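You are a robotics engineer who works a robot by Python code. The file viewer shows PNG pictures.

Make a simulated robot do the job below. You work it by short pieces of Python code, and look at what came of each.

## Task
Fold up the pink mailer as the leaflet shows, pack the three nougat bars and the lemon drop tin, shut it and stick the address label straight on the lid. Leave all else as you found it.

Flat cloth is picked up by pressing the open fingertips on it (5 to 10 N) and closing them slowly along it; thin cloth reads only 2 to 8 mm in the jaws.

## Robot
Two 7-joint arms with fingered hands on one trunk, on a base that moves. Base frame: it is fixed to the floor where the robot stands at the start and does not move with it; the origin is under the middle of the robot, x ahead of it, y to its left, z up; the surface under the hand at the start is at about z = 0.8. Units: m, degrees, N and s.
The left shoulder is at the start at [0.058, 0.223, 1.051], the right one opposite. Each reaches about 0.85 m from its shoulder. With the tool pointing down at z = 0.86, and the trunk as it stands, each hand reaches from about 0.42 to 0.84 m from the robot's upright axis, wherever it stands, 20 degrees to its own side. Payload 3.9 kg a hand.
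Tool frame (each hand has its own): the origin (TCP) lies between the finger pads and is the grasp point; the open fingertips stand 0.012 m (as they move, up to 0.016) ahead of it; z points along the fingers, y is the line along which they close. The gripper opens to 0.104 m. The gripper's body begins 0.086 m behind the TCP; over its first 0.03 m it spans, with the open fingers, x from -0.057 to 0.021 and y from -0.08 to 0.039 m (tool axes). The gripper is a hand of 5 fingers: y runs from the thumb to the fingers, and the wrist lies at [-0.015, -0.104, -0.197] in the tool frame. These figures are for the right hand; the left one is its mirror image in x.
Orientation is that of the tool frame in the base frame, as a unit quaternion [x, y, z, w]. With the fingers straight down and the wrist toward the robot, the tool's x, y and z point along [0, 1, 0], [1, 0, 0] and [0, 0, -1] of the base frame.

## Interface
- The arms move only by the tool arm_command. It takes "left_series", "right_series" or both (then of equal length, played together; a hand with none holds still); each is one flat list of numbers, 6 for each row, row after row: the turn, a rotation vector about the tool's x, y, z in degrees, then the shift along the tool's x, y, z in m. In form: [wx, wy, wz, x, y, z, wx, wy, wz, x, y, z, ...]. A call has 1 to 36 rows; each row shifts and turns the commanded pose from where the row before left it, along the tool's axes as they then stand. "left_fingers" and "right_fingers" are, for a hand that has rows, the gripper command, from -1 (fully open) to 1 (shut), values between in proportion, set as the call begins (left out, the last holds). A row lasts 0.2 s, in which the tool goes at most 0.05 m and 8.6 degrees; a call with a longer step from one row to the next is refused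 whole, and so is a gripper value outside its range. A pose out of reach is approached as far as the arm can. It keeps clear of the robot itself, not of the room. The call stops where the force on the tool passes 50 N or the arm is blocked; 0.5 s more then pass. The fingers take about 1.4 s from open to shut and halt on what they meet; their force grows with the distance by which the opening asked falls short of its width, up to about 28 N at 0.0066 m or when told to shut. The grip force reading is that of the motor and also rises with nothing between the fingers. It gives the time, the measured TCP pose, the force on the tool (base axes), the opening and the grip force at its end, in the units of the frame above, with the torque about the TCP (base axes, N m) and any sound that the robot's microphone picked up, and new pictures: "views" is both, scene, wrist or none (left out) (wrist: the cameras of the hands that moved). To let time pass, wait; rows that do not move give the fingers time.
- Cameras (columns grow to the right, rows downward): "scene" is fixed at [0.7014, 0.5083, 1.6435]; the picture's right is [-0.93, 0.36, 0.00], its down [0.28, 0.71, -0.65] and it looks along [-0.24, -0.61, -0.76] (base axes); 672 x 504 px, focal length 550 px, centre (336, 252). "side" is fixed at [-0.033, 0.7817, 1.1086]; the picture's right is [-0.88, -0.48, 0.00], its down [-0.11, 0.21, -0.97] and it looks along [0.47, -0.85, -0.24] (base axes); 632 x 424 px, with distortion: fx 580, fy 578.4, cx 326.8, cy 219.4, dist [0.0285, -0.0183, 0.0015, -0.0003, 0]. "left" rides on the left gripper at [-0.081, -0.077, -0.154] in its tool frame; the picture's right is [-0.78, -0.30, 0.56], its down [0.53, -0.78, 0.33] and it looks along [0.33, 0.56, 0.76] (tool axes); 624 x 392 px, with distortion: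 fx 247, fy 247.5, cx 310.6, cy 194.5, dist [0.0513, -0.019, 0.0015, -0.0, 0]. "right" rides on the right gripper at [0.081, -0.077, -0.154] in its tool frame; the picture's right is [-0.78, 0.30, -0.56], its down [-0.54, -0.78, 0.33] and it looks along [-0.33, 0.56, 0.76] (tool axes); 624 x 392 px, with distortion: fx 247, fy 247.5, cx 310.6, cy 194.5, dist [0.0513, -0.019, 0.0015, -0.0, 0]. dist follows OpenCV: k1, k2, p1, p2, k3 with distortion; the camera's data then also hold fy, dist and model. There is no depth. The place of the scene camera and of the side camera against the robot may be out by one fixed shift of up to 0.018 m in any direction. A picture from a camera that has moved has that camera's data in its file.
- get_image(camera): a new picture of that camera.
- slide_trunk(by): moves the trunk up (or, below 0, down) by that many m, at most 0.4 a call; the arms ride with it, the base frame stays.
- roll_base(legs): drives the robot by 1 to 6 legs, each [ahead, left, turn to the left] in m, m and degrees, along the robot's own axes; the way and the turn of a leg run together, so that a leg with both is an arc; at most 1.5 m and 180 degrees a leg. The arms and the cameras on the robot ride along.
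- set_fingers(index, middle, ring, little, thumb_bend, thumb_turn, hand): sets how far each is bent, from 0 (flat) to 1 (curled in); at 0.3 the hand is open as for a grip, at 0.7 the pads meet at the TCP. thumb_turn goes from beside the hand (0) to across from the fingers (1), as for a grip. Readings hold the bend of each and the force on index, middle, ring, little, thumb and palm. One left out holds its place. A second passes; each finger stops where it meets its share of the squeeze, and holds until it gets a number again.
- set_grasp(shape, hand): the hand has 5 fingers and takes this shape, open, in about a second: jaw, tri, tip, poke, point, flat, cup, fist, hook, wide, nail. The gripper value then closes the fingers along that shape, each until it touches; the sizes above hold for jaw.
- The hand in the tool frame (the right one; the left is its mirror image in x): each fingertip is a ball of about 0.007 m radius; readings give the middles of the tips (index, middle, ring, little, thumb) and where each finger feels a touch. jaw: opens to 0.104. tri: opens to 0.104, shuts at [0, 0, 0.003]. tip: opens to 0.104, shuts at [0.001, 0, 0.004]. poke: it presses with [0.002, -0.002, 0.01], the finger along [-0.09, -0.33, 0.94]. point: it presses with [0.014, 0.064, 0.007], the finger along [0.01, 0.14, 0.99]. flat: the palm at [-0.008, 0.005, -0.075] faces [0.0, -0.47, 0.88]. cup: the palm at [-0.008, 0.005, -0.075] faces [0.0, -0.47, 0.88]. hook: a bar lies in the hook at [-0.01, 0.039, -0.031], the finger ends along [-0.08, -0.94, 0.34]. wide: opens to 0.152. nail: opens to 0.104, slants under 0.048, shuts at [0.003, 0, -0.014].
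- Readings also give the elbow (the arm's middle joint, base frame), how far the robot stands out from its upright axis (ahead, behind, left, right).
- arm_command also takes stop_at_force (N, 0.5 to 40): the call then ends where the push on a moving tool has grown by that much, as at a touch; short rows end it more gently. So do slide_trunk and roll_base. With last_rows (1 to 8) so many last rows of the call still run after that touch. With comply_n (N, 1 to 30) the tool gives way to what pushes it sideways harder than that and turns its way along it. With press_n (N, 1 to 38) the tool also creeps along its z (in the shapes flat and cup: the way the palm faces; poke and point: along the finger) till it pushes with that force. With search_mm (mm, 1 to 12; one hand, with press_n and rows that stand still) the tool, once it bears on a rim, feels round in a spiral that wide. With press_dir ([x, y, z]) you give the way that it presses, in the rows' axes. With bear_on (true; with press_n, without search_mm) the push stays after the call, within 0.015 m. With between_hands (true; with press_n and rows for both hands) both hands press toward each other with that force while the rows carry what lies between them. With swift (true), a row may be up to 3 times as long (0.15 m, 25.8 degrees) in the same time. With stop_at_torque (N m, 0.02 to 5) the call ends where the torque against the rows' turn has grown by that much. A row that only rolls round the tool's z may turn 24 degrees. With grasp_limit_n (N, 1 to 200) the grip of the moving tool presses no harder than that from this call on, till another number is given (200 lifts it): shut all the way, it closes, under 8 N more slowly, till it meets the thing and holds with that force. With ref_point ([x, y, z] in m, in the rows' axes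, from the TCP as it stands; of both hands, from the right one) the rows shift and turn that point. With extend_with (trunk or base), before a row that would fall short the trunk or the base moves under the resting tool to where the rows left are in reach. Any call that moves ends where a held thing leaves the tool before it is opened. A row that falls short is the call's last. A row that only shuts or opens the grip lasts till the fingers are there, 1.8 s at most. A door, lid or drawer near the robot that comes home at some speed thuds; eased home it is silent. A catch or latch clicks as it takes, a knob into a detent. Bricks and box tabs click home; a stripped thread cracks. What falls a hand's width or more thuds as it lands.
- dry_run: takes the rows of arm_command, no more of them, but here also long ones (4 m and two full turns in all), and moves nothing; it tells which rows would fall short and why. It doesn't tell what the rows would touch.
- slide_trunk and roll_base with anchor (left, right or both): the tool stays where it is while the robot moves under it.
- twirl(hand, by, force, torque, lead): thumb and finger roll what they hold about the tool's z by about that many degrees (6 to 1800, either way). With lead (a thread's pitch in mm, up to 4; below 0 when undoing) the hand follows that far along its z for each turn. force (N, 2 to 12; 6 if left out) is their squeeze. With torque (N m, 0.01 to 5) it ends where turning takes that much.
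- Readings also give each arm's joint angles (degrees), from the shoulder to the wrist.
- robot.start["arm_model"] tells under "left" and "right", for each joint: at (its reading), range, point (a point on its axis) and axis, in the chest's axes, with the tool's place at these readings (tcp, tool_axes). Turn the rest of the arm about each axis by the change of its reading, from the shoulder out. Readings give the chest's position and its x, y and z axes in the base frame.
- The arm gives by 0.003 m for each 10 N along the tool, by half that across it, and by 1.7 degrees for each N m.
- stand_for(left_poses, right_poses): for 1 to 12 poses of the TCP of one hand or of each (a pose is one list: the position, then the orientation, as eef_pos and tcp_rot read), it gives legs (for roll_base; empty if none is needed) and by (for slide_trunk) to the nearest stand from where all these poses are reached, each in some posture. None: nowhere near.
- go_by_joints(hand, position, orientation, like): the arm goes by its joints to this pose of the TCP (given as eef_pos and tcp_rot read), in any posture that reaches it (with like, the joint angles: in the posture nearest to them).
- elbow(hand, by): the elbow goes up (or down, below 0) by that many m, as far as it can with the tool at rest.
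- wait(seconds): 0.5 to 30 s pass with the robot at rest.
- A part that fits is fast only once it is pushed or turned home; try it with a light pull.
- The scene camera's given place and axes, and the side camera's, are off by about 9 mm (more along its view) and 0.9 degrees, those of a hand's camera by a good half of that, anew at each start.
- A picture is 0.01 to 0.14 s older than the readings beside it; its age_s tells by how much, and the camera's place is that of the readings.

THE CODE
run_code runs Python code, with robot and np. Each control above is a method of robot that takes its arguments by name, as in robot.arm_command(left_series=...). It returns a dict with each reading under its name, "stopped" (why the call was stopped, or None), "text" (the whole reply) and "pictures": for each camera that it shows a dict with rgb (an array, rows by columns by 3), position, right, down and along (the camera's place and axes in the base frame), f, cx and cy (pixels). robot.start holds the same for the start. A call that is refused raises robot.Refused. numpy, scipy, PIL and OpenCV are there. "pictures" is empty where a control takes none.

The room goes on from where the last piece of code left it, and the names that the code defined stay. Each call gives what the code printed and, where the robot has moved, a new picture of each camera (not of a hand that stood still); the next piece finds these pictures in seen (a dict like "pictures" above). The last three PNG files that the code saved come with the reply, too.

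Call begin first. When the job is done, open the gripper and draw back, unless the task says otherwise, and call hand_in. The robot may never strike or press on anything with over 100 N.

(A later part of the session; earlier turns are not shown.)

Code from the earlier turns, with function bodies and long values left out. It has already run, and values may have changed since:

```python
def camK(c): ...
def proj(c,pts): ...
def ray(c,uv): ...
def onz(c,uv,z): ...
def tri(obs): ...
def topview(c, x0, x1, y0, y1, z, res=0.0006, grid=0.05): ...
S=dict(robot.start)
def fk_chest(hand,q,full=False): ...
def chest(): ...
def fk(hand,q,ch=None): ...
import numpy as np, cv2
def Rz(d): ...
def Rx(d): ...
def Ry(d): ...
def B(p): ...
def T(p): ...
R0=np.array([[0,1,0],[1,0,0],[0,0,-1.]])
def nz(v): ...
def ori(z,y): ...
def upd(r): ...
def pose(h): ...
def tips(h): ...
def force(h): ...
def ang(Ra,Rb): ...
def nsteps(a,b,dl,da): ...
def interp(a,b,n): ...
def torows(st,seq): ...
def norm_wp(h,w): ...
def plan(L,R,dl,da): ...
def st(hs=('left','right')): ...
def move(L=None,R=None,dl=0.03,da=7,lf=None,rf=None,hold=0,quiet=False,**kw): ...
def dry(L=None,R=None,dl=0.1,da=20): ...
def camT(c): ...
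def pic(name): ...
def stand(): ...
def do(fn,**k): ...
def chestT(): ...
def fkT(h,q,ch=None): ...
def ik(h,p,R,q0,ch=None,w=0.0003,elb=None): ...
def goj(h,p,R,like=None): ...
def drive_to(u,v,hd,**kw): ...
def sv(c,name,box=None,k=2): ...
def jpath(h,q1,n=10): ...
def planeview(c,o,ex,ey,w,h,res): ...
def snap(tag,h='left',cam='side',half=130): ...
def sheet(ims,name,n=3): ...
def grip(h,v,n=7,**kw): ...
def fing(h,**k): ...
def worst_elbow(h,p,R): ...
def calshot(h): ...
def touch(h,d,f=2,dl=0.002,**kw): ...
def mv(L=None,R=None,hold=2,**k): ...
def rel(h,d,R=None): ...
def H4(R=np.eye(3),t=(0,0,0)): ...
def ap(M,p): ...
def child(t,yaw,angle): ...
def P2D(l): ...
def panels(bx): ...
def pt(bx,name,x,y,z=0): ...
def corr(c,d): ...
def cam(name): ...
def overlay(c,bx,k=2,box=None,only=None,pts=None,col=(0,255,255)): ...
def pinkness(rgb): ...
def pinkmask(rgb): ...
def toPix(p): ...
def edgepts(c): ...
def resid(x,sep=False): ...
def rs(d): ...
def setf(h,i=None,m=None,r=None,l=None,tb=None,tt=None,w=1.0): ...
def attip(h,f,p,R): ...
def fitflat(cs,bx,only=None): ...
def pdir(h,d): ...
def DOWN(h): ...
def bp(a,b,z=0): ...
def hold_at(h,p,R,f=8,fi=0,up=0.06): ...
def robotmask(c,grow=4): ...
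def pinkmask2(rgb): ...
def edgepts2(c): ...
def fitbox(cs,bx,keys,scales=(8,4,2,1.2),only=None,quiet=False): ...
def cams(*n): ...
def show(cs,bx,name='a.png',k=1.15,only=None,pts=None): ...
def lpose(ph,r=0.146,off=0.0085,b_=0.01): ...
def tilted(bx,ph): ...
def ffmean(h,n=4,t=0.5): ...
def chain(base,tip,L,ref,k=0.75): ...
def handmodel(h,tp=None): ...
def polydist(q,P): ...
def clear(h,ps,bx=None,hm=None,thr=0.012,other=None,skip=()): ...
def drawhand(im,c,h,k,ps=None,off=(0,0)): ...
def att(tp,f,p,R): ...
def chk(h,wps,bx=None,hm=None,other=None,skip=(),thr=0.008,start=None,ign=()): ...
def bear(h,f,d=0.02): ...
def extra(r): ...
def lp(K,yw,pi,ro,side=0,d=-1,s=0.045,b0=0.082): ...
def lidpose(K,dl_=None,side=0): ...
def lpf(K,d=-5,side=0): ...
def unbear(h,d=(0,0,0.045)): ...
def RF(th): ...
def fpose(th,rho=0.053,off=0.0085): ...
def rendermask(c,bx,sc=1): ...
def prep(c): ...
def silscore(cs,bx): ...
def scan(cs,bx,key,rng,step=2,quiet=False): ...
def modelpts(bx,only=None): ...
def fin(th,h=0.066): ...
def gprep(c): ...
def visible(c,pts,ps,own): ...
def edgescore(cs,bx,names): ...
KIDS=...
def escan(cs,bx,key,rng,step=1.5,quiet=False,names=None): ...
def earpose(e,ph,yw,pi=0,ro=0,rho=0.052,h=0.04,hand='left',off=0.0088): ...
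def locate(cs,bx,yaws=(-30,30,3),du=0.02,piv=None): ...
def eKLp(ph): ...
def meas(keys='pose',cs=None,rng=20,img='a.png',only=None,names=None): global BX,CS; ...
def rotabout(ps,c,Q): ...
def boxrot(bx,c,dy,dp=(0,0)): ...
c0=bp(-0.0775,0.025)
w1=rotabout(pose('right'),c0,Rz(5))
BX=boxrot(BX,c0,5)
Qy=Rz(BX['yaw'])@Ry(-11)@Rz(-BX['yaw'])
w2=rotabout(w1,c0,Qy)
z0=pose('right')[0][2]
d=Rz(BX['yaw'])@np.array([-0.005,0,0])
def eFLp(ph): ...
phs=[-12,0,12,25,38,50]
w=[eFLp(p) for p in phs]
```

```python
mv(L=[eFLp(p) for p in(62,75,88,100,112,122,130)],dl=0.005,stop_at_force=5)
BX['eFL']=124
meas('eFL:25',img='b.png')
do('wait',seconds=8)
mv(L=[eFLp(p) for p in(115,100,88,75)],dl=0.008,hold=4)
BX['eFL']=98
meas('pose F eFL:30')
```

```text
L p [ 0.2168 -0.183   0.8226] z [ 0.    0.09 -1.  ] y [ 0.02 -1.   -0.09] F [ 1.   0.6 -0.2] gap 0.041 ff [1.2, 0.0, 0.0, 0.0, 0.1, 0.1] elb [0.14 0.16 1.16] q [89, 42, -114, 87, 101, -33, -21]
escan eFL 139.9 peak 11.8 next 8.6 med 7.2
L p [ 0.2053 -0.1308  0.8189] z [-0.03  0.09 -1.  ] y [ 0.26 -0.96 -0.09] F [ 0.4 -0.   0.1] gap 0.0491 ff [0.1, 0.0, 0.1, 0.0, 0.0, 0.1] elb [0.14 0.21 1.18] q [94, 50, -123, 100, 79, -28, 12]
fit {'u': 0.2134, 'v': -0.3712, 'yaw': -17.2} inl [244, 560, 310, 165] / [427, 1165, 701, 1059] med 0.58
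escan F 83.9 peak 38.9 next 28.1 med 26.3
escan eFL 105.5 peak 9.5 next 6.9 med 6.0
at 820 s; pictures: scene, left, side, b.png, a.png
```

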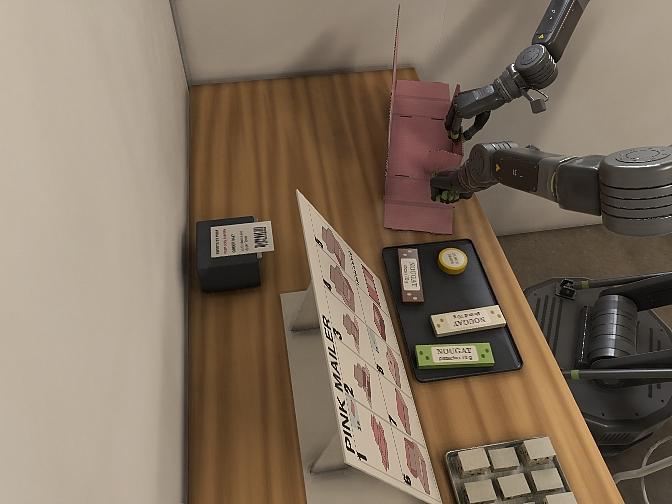

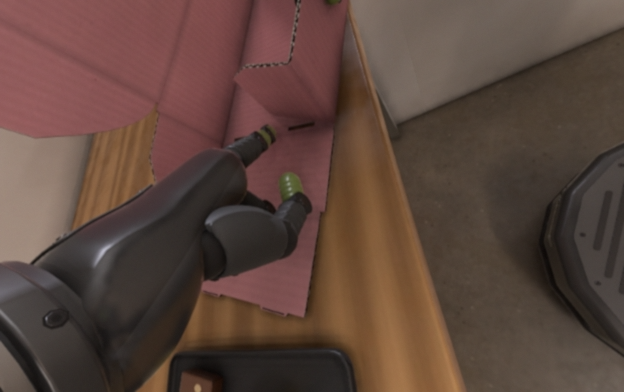

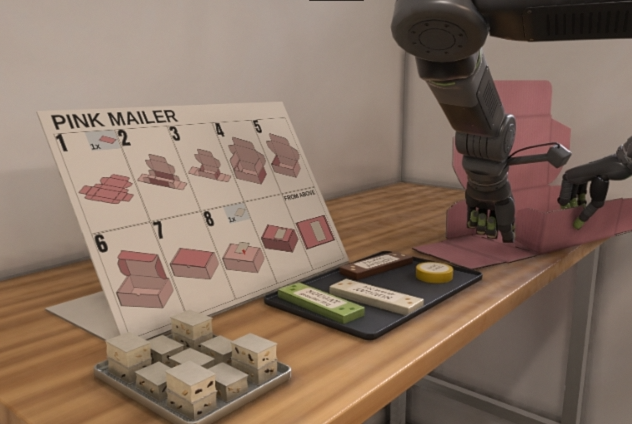

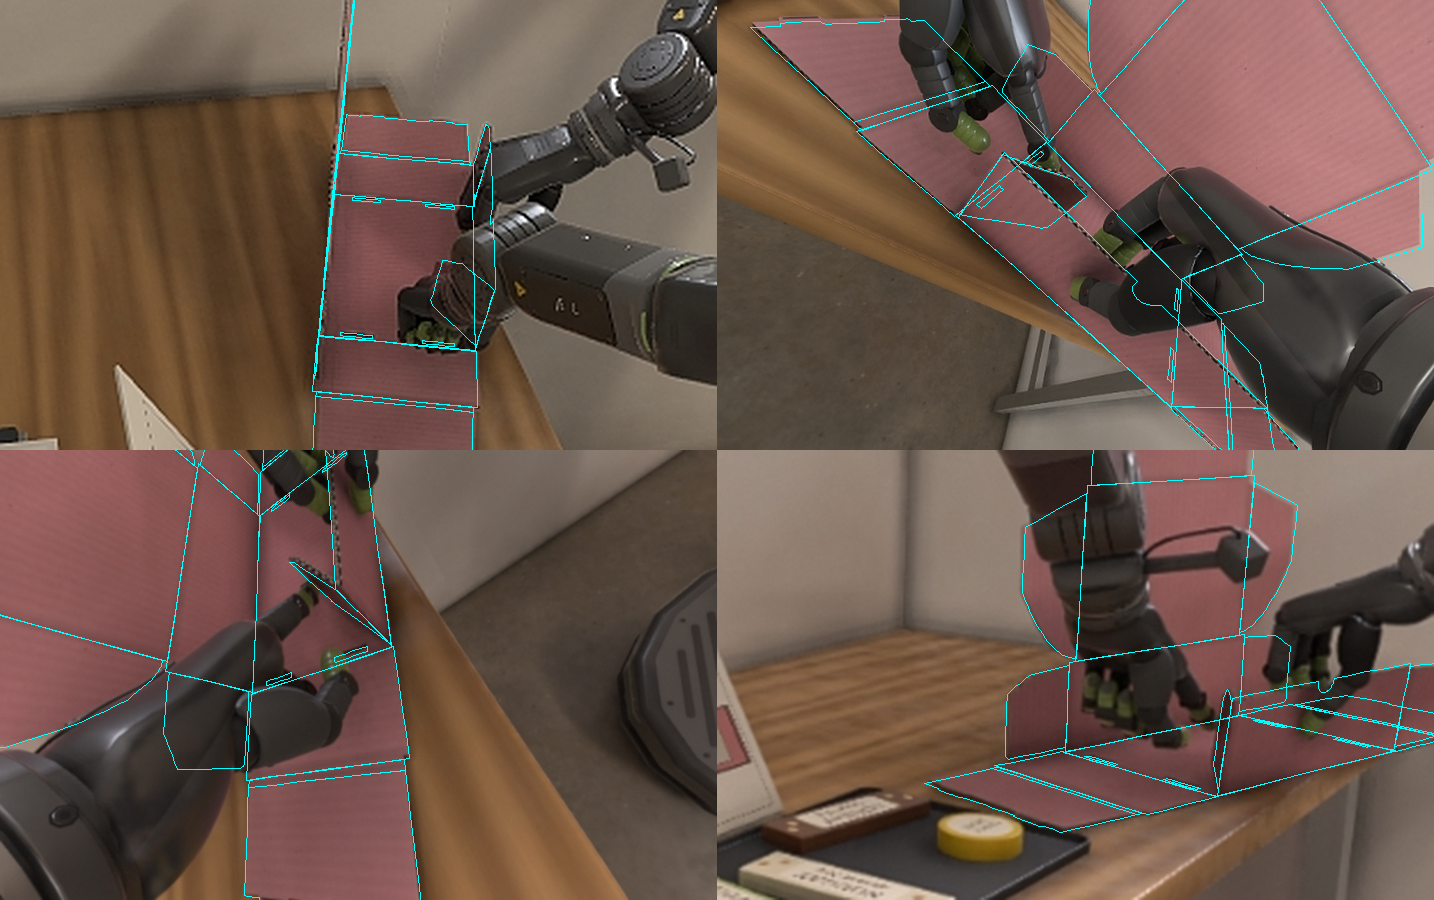

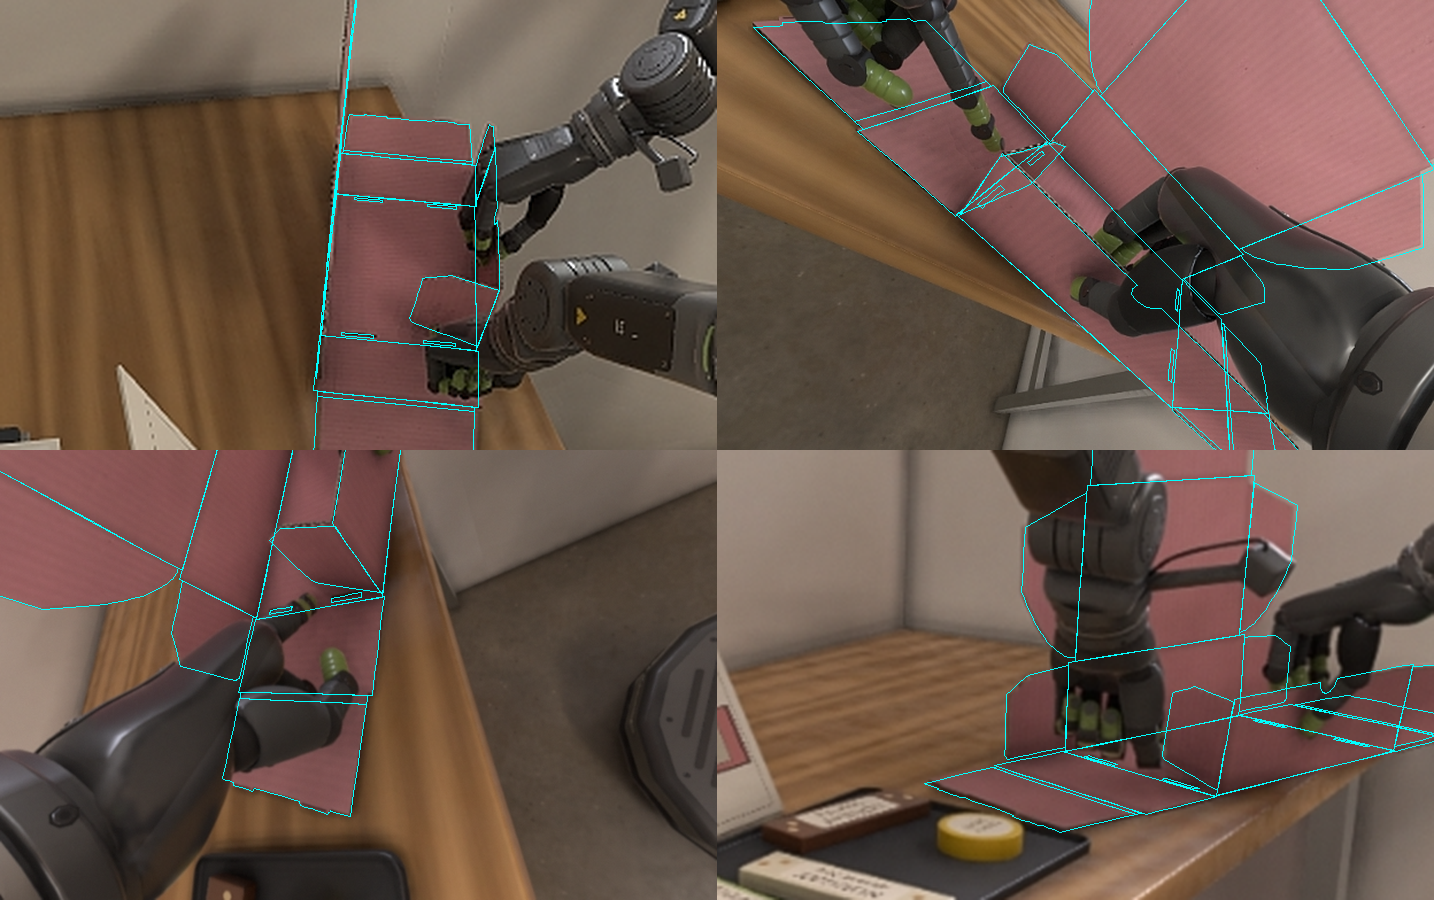

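```python
print(np.round(S['left_fingertips'],4),S['left_bend'])
P=np.r_[tips('left'),tips('right')]
ims=[]
for c in CS:
    q=proj(c,[tips('left')[0]])[0];k=5 if c['name'] in('scene','side') else 3;hw,hh=360/k,230/k
    ims.append(overlay(c,BX,k=k,box=(int(q[0]-hw),int(q[1]-hh),int(q[0]+hw),int(q[1]+hh)),pts=P,only=['base','eFL','F','L','eKL']))
sheet(ims,'a.png',2)
M=panels(BX)['base'][0];print((tips('left')[0]-M[:3,3])@M[:3,:3], (tips('right')-M[:3,3])@M[:3,:3])
```

```text
[[-0.0124  0.0975 -0.0247]
 [ 0.0097 -0.0073 -0.0567]
 [ 0.0254 -0.0093 -0.0617]
 [ 0.0369 -0.0097 -0.0669]
 [-0.0186  0.0331 -0.029 ]] [0.0, 1.0, 1.0, 1.0, 1.0, 0.87]
[-0.03591729  0.1368234   0.03306121] [[-0.07986418  0.03499949  0.04576351]
 [-0.07790092  0.01795357  0.04451356]
 [-0.07827668  0.00164199  0.04883225]
 [-0.07430008 -0.01264473  0.06300675]
 [-0.09051959  0.02659377  0.04475057]]
at 820 s; pictures: a.png
```

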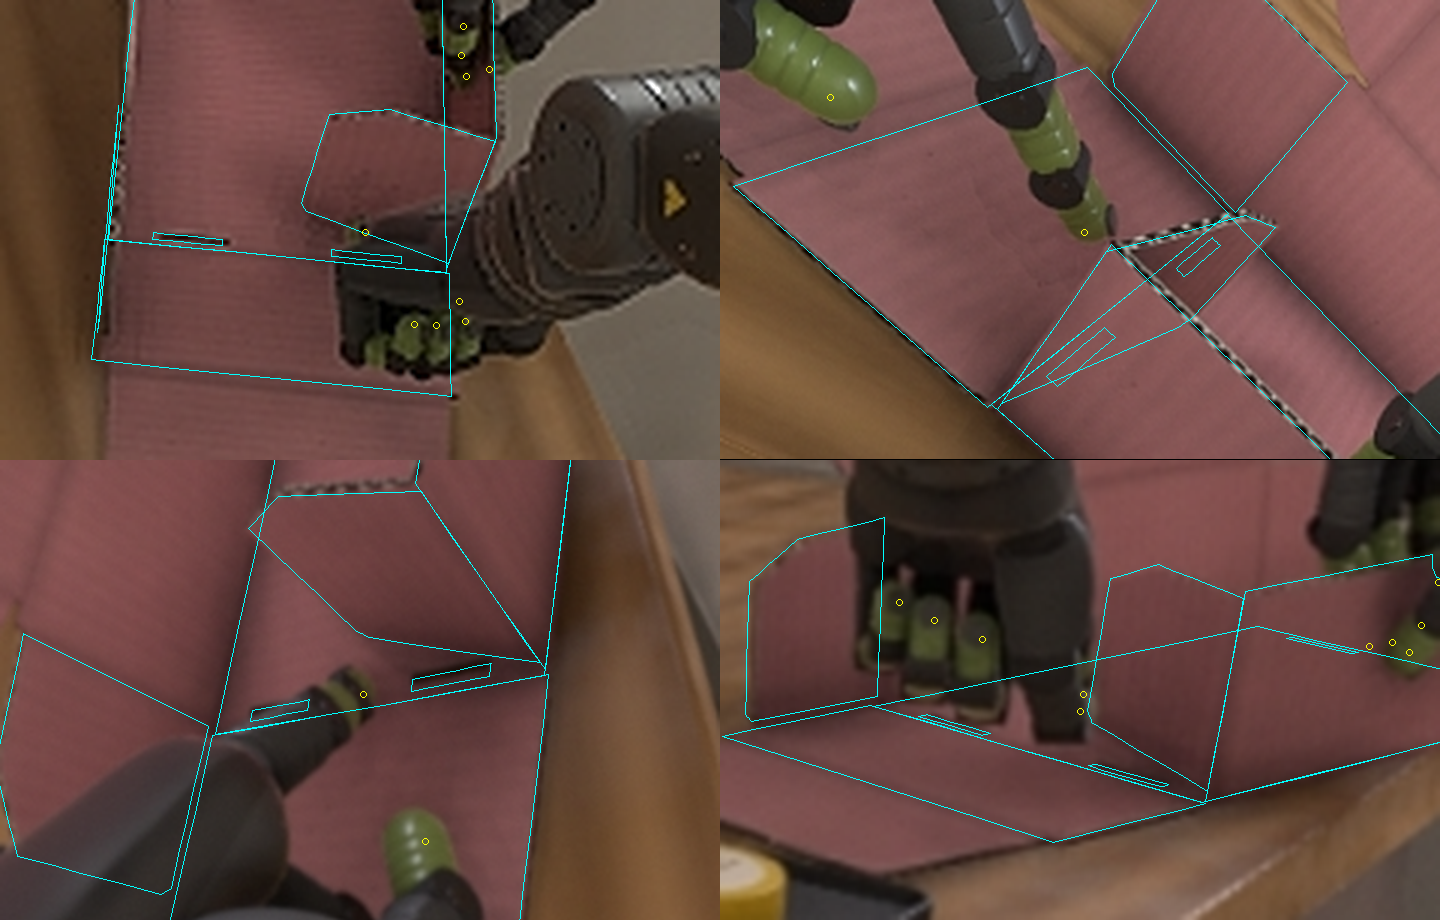

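```python
TPL=np.array(S['left_fingertips'])
def earpose(e,ph,yw,pi=0,ro=0,rho=0.052,h=0.04,tp=None,off=0.0088):
    s=1 if e in('eFL','eKR') else -1
    R=Rz(BX['yaw']+yw)@Ry(pi)@Rx(ro)@R0
    return att(TPL if tp is None else tp,0,pt(dict(BX,**{e:ph}),e,rho,s*h,-off),R)
w=[rel('left',[0,0.03,0.02]),rel('left',[0.0,0.06,0.06])]
chk('left',w,BX,other=pose('right'))
mv(L=w,quiet=True)
mv(R=rel('right',[0,0,0.002]),hold=2)
c0=bp(0,0)
ws=[];bs=[]
for t in(0.33,0.66,1):
    p,Q=rotabout(pose('right'),c0,Rz(22*t));ws.append((p+np.array([0.014,-0.012,0])*t,Q));bs.append(boxrot(BX,c0,22*t,np.array([0.014,-0.012])*t))
chk('right',ws,None,other=pose('left'))
for b_ in bs: print(clear('left',pose('left'),b_,thr=0.02))
mv(R=ws,da=2.5,dl=0.008,hold=4)
BX=bs[-1]
cs=cams();BX=locate(cs,BX,yaws=(-12,9,3),piv=pose('right')[0])
meas('pose F K lid eFL',cs=cs)
```

```text
chk left ok
R p [ 0.1432 -0.3196  0.8498] z [ 0.19 -0.04 -0.98] y [ 0.98 -0.06  0.19] F [ 0.6 -1.3  7.4] gap 0.0 ff [17.4, 6.9, 3.7, 0.1, 27.2, 0.0] elb [-0.19 -0.51  1.17] q [90, 20, -117, 98, 26, -46, 88]
chk right ok
[]
[]
[]
R p [ 0.143  -0.361   0.8498] z [ 0.19  0.04 -0.98] y [0.93 0.31 0.19] F [-0.1  1.   6.8] gap 0.0 ff [19.7, 5.6, 0.6, 0.0, 25.7, 0.1] elb [-0.21 -0.53  1.21] q [98, 24, -129, 90, 34, -12, 70]
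fit {'u': 0.2207, 'v': -0.3931, 'yaw': -3.8} inl [408, 1002, 384, 290] / [577, 1197, 404, 998] med 0.58
fit {'u': 0.218, 'v': -0.3934, 'yaw': -4.4} inl [261, 623, 155, 182] / [577, 1197, 404, 998] med 0.56
escan F 87.0 peak 39.1 next 26.6 med 23.0
escan K 76.2 peak 25.1 next 24.5 med 23.1
escan lid 17.9 peak 20.5 next 11.0 med 9.0
escan eFL 106.2 peak 9.7 next 8.1 med 7.1
at 825 s; pictures: scene, right, left, side, a.png
```

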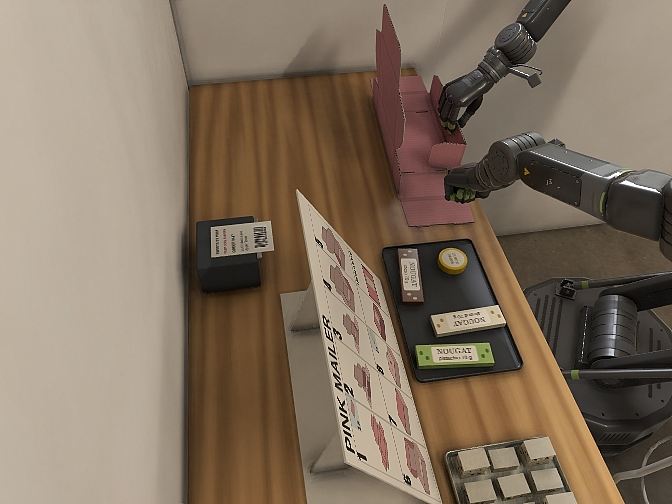

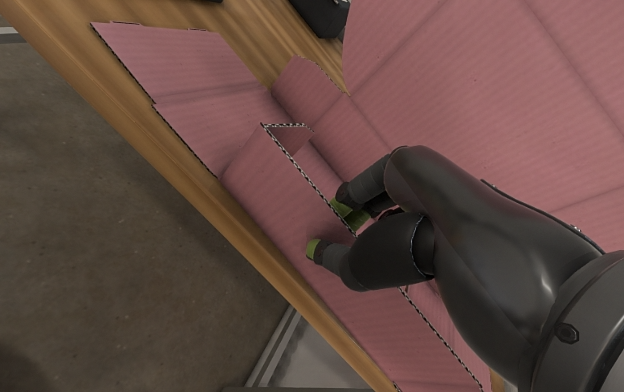

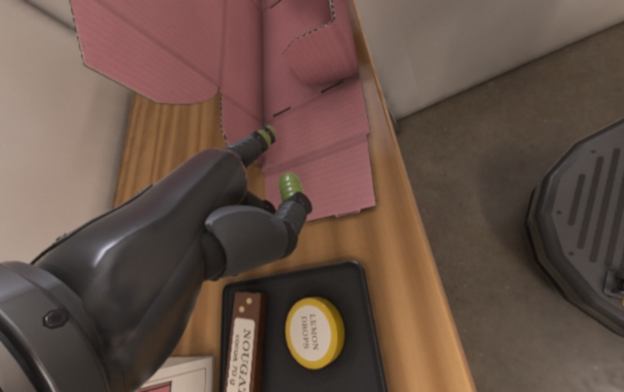

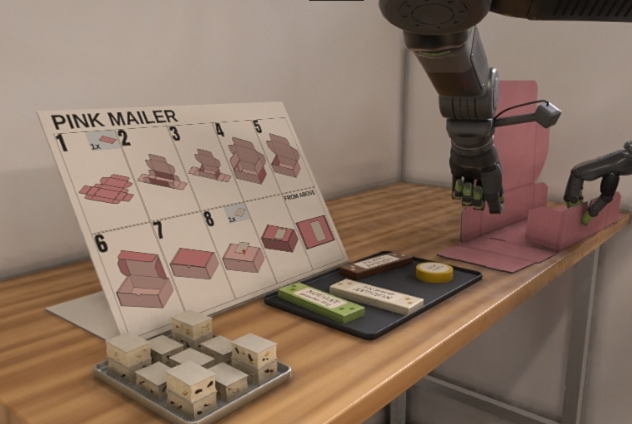

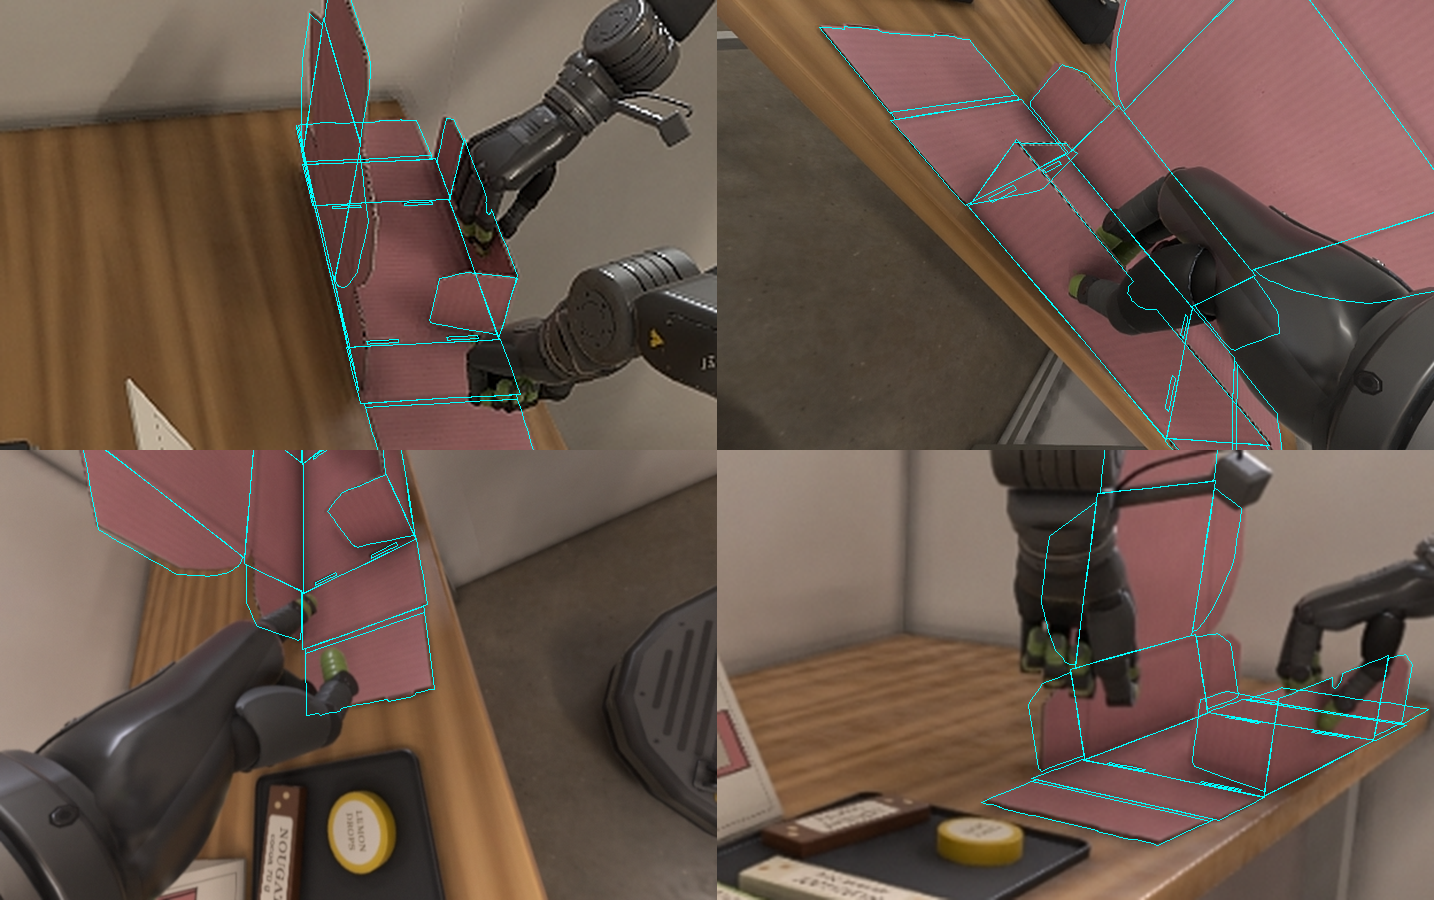

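```python
BX.update(K=89,lid=1)
mv(R=rel('right',[0,0,0.006]),dl=0.002,hold=4)
cs=cams();BX=locate(cs,BX,yaws=(-3,15,3),piv=pose('right')[0])
def scanK(cs,rng=(70,105)):
    global BX
    best=None
    for K in np.arange(rng[0],rng[1],2.):
        for tot in np.arange(BX['K']+BX['lid']-12,BX['K']+BX['lid']+12.1,2.):
            b_=dict(BX,K=K,lid=tot-K);s=edgescore(cs,b_,KIDS['K'])
            if best is None or s>best[0]:best=(s,K,tot-K)
    BX.update(K=best[1],lid=best[2]);print('K,lid',best)
scanK(cs,(80,100))
meas('pose F eFL',cs=cs)
```

```text
R p [ 0.1417 -0.3617  0.8515] z [ 0.19  0.04 -0.98] y [0.93 0.31 0.19] F [ 0.9  0.4 -0.6] gap 0.0 ff [18.4, 7.2, 1.9, 0.0, 27.7, 0.0] elb [-0.21 -0.53  1.21] q [98, 24, -130, 91, 35, -12, 70]
  err right [-0.0013 -0.0007 -0.0043] 0.1
fit {'u': 0.2221, 'v': -0.3873, 'yaw': 2.1} inl [439, 1057, 389, 293] / [607, 1252, 408, 957] med 0.53
K,lid (np.float64(54.801274492213224), np.float64(92.0), np.float64(-4.0))
fit {'u': 0.2216, 'v': -0.387, 'yaw': 1.9} inl [268, 635, 150, 160] / [607, 1252, 408, 957] med 0.67
escan F 86.6 peak 42.5 next 30.4 med 27.0
escan eFL 106.5 peak 10.7 next 8.5 med 7.4
at 827 s; pictures: scene, side, a.png
```

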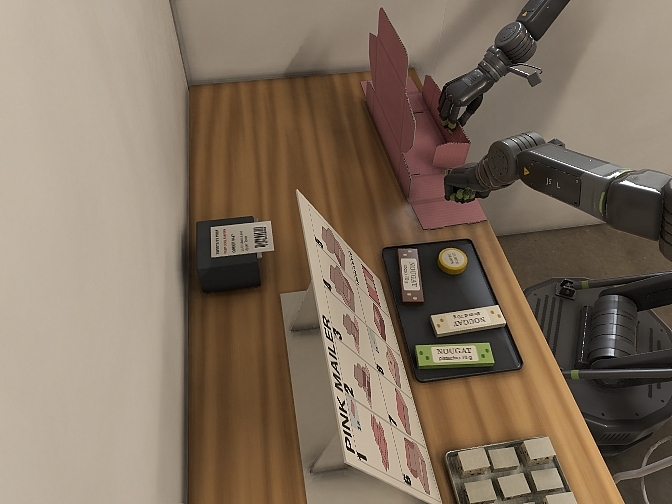

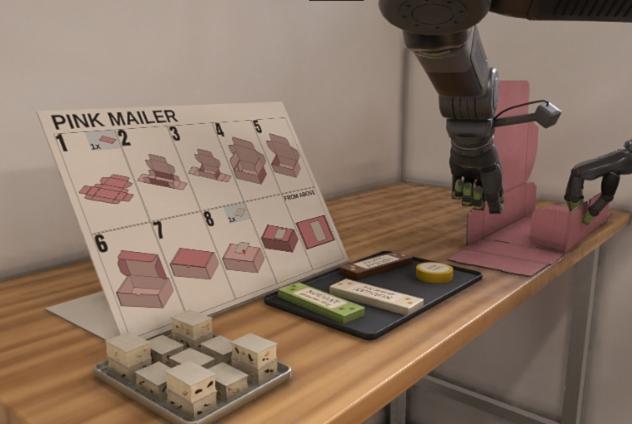

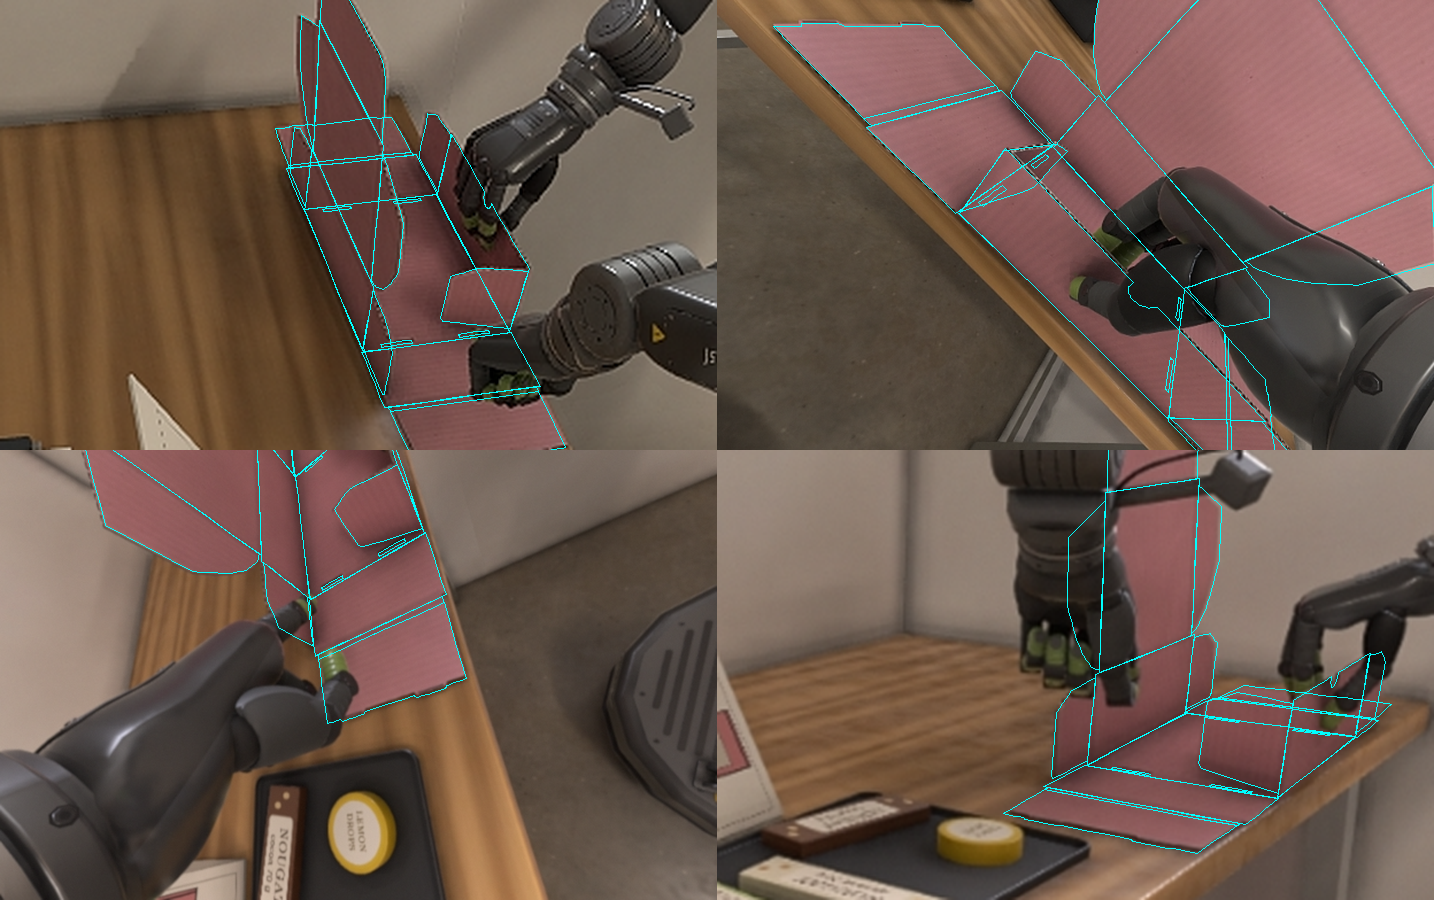

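```python
BX.update(K=91,lid=-3)
mv(R=rel('right',[0,0,0]),hold=6,press_n=11,press_dir=DOWN('right'),bear_on=True)
def eKLp(ph,rho=0.055): return earpose('eKL',ph,np.interp(ph,[0,60,130],[-102,-102,-98]),pi=6,h=0.025,rho=rho)
p0=eKLp(-10)
db=Rz(BX['yaw'])@np.array([0,1,0.]);da_=Rz(BX['yaw'])@np.array([1,0,0.])
w=[(p0[0]+db*0.035-da_*0.06+[0,0,0.04],p0[1]),(p0[0]+db*0.035+[0,0,0.025],p0[1]),(p0[0]+[0,0,0.005],p0[1]),p0]
phs=[0,15,30,45,60,80,100,115,128]
chk('left',w,BX,other=pose('right'),thr=0.012)
chk('left',[eFLp(0)][:0]+[eKLp(p) for p in phs],[dict(BX,eKL=p) for p in phs],other=pose('right'),start=p0,ign=('indexD',),thr=0.01)
print([x[0].round(3) for x in w],pose('left')[0])
```

```text
R p [ 0.1432 -0.3621  0.8498] z [ 0.19  0.03 -0.98] y [0.93 0.31 0.19] F [-1.  -0.4 13.2] gap 0.0 ff [18.6, 9.0, 3.0, 0.0, 31.7, 0.0] elb [-0.21 -0.53  1.2 ] q [98, 24, -129, 90, 34, -12, 69]
  err right [ 0.0015 -0.0003 -0.0017] 0.2
 wp 1 ik 0.0 elb  [(7, 'indexD', 'eKL')]
 wp 2 ik 0.0 elb  [(11, 'indexD', 'eKL')]
 wp 3 ik 0.0 elb  [(10, 'indexD', 'eKL')]
chk left see above
 wp 0 ik 0.0 elb  [(5, 'indexM', 'eKL')]
 wp 1 ik 0.0 elb  [(8, 'indexM', 'eKL')]
 wp 8 ik 0.0 elb  [(4, 'palm', 'wL'), (9, 'ringP', 'wL'), (10, 'indexM', 'eKL')]
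chk left see above
[array([ 0.28 , -0.084,  0.852]), array([ 0.34 , -0.082,  0.837]), array([ 0.341, -0.117,  0.817]), array([ 0.341, -0.117,  0.812])] [ 0.20509747 -0.06948753  0.8781    ]
at 829 s; pictures: scene, side
```

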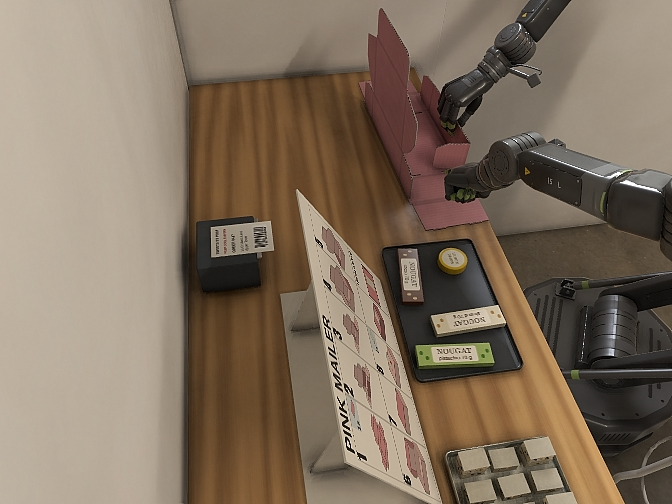

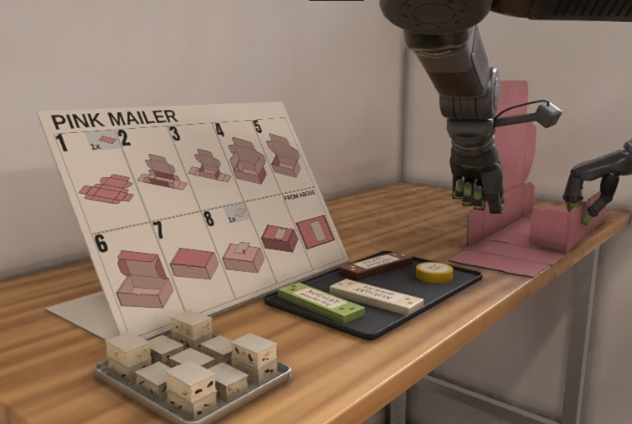

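```python
def eKLp(ph,rho=0.055): return earpose('eKL',ph,np.interp(ph,[0,60,130],[-102,-100,-86]),pi=6,h=0.025,rho=rho)
w[0]=(w[0][0]+db*0.008,w[0][1]);w[1]=(w[1][0]+db*0.008,w[1][1])
mv(L=w,dl=0.02)
mv(L=[eKLp(p) for p in(0,15,30,45,60)],dl=0.005,stop_at_force=4)
print(np.round(S['left_fingertips'][0],4),S['left_finger forces'])
BX['eKL']=52
cs=cams();meas('pose eKL:30',cs=cs,img=None);scanK(cs,(84,104));meas('eKL',cs=cs)
```

```text
L p [ 0.3416 -0.1188  0.814 ] z [ 0.02  0.1  -0.99] y [-0.17 -0.98 -0.11] F [0.6 0.  1. ] gap 0.0491 ff [0.1, 0.0, 0.1, 0.1, 0.1, 0.0] elb [0.14 0.14 1.13] q [80, 37, -102, 48, 127, -56, -73]
  err left [ 0.0005 -0.0018  0.0016] 0.1
STOPPED stopped in row 12 (left hand): the force on the tool changed by as much as was asked; the commanded pose now lies on the row's line, as far along as the tool got
L p [ 0.3066 -0.1154  0.8126] z [ 0.02  0.1  -0.99] y [-0.16 -0.98 -0.11] F [ 0.3 -0.8 -0.2] gap 0.0455 ff [0.6, 0.0, 0.0, 0.0, 0.0, 0.1] elb [0.14 0.17 1.14] q [82, 43, -105, 63, 124, -49, -65]
  err left [0.0297 0.0202 0.0012] 1.0
[-0.0125  0.0921 -0.0222] [0.6, 0.0, 0.0, 0.0, 0.0, 0.1]
fit {'u': 0.2216, 'v': -0.3874, 'yaw': 3.3} inl [210, 620, 494, 176] / [588, 1066, 728, 1167] med 0.81
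escan eKL 22.0 peak 7.3 next 5.2 med 4.1
K,lid (np.float64(54.07504420973201), np.float64(96.0), np.float64(0.0))
escan eKL 12.4 peak 11.9 next 10.1 med 8.1
at 835 s; pictures: scene, left, side, a.png
```

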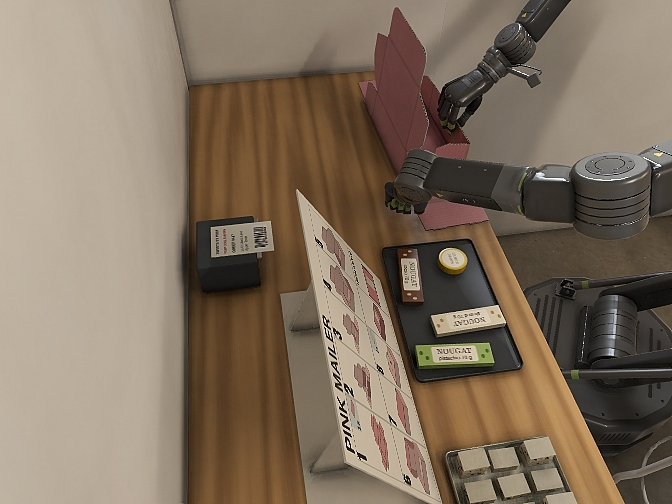

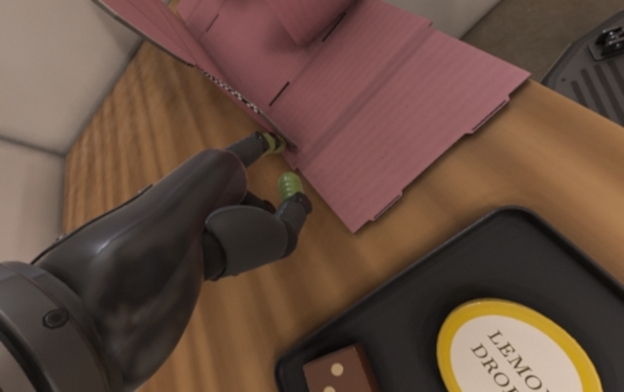

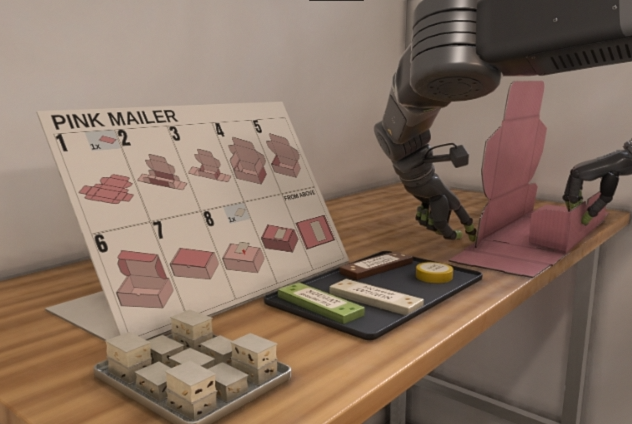

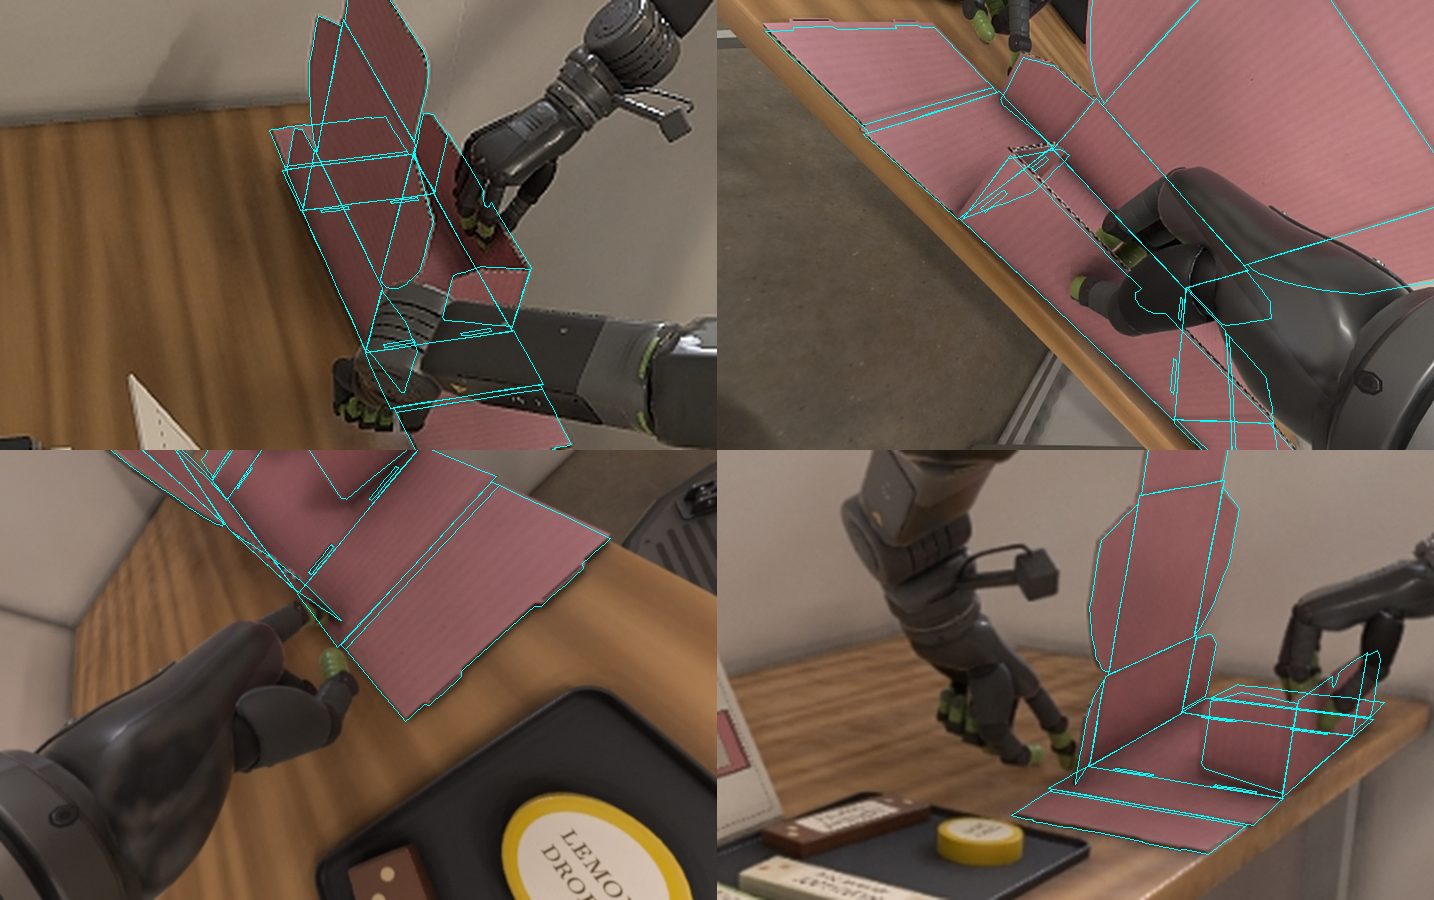

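```python
mv(L=rel('left',[0.02,0.004,0.003]),dl=0.008,hold=6);print(np.round(S['left_fingertips'][0],4),S['left_bend'])
BX['eKL']=3
cs=cams();meas('pose',cs=cs,img=None);scanK(cs,(84,104));meas('eKL',cs=cs,img=None)
TPL=np.array(S['left_fingertips'])
def eKLp(ph,rho=0.060):
    return earpose('eKL',ph,np.interp(ph,[0,60,130],[-102,-100,-86]),pi=np.interp(ph,[0,50,90],[16,16,6]),h=np.interp(ph,[0,50,90],[0.0125,0.014,0.025]),rho=np.interp(ph,[0,50,90],[rho,rho,0.055]))
phs=[0,15,30,45,60,80,100,115,125]
chk('left',[eKLp(-8)]+[eKLp(p) for p in phs],[dict(BX,eKL=p) for p in [0]+phs],other=pose('right'),thr=0.008)
```

```text
L p [ 0.3271 -0.1088  0.8146] z [ 0.02  0.11 -0.99] y [-0.16 -0.98 -0.11] F [-0.3  1.  -0.3] gap 0.0501 ff [0.0, 0.0, 0.0, 0.1, 0.0, 0.0] elb [0.14 0.16 1.14] q [81, 41, -103, 56, 125, -53, -69]
  err left [ 0.0005  0.0026 -0.001 ] 0.2
[-0.0117  0.0991 -0.027 ] [0.0, 1.0, 1.0, 1.0, 1.0, 0.87]
fit {'u': 0.2217, 'v': -0.3878, 'yaw': 3.0} inl [203, 646, 433, 188] / [593, 1139, 569, 1108] med 0.64
K,lid (np.float64(51.65387781972242), np.float64(96.0), np.float64(0.0))
escan eKL 5.0 peak 8.6 next 6.3 med 5.8
 wp 0 ik 0.0 elb  [(7, 'indexD', 'eKL'), (8, 'indexD', 'table')]
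 wp 1 ik 0.0 elb  [(1, 'indexD', 'eKL'), (6, 'indexM', 'eKL'), (7, 'indexD', 'L'), (7, 'indexD', 'table')]
 wp 2 ik 0.0 elb  [(1, 'indexD', 'eKL'), (4, 'indexD', 'L'), (6, 'indexD', 'table')]
 wp 3 ik 0.0 elb  [(1, 'indexD', 'eKL'), (3, 'indexD', 'L'), (4, 'indexD', 'table')]
 wp 4 ik 0.0 elb  [(1, 'indexD', 'eKL'), (2, 'indexD', 'L'), (3, 'indexD', 'table')]
 wp 5 ik 0.0 elb  [(1, 'indexD', 'eKL'), (3, 'indexD', 'L'), (4, 'indexD', 'table')]
 wp 6 ik 0.0 elb  [(1, 'indexD', 'eKL'), (6, 'indexD', 'L'), (8, 'indexD', 'table')]
 wp 7 ik 0.0 elb  [(1, 'indexD', 'eKL')]
 wp 8 ik 0.0 elb  [(1, 'indexD', 'eKL')]
 wp 9 ik 0.0 elb  [(1, 'indexD', 'eKL')]
chk left see above
at 837 s; pictures: scene, left, side
```

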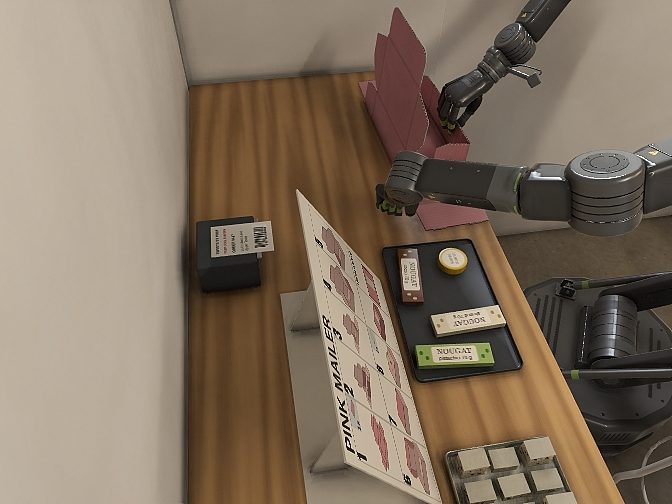

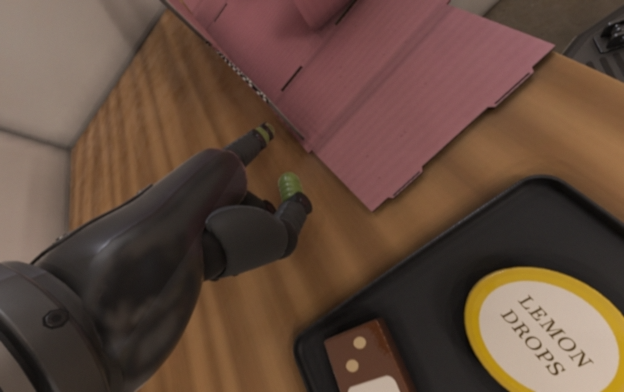

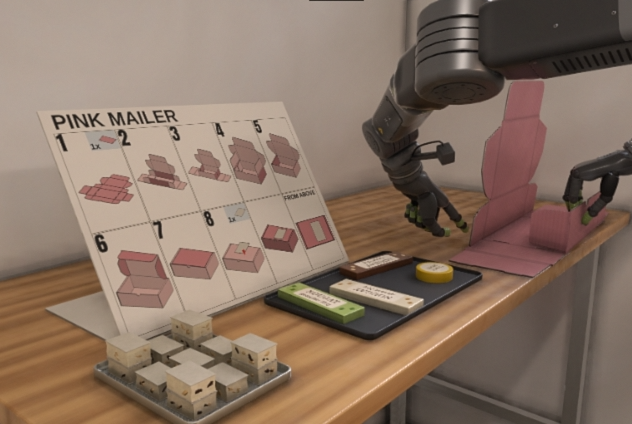

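```python
BX['K']=92
def eKLp(ph,rho=0.060):
    return earpose('eKL',ph,np.interp(ph,[0,60,130],[-102,-100,-86]),pi=np.interp(ph,[0,50,90],[16,16,6]),h=np.interp(ph,[0,50,90],[0.0135,0.016,0.025]),rho=np.interp(ph,[0,50,90],[rho,rho,0.055]))
mv(L=eKLp(-8),dl=0.01)
print(tips('left')[0])
mv(L=[eKLp(p) for p in(0,15,30,45,60)],dl=0.004,stop_at_force=5)
print(np.round(S['left_fingertips'][0],4),S['left_finger forces'],tips('left')[0])
BX['eKL']=40
cs=cams();meas('pose eKL:35',cs=cs,img=None);scanK(cs,(84,106));meas('eKL',cs=cs)
```

```text
L p [ 0.3351 -0.1085  0.8171] z [ 0.05  0.27 -0.96] y [-0.15 -0.95 -0.27] F [0.6 0.8 0.8] gap 0.0503 ff [0.0, 0.0, 0.0, 0.1, 0.0, 0.0] elb [0.15 0.13 1.14] q [84, 36, -108, 52, 119, -57, -62]
  err left [ 0.0011 -0.0017  0.0002] 0.4
[ 0.30668228 -0.20635839  0.81615096]
STOPPED stopped in row 13 (left hand): the force on the tool changed by as much as was asked; the commanded pose now lies on the row's line, as far along as the tool got
L p [ 0.3002 -0.1075  0.8168] z [ 0.03  0.27 -0.96] y [-0.13 -0.96 -0.27] F [ 1.5  0.6 -1.8] gap 0.0488 ff [1.6, 0.0, 0.0, 0.0, 0.0, 0.0] elb [0.15 0.15 1.16] q [87, 40, -112, 66, 116, -51, -52]
  err left [0.0322 0.0229 0.0018] 2.1
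[-0.0175  0.097  -0.024 ] [1.6, 0.0, 0.0, 0.0, 0.0, 0.0] [ 0.26988424 -0.20425462  0.81399627]
fit {'u': 0.2213, 'v': -0.3871, 'yaw': 2.8} inl [209, 649, 335, 158] / [555, 1137, 733, 1076] med 0.63
escan eKL 27.7 peak 9.7 next 8.0 med 4.5
K,lid (np.float64(50.639517895016446), np.float64(96.0), np.float64(-2.0))
escan eKL 25.4 peak 11.1 next 9.9 med 8.0
at 841 s; pictures: scene, left, side, a.png
```

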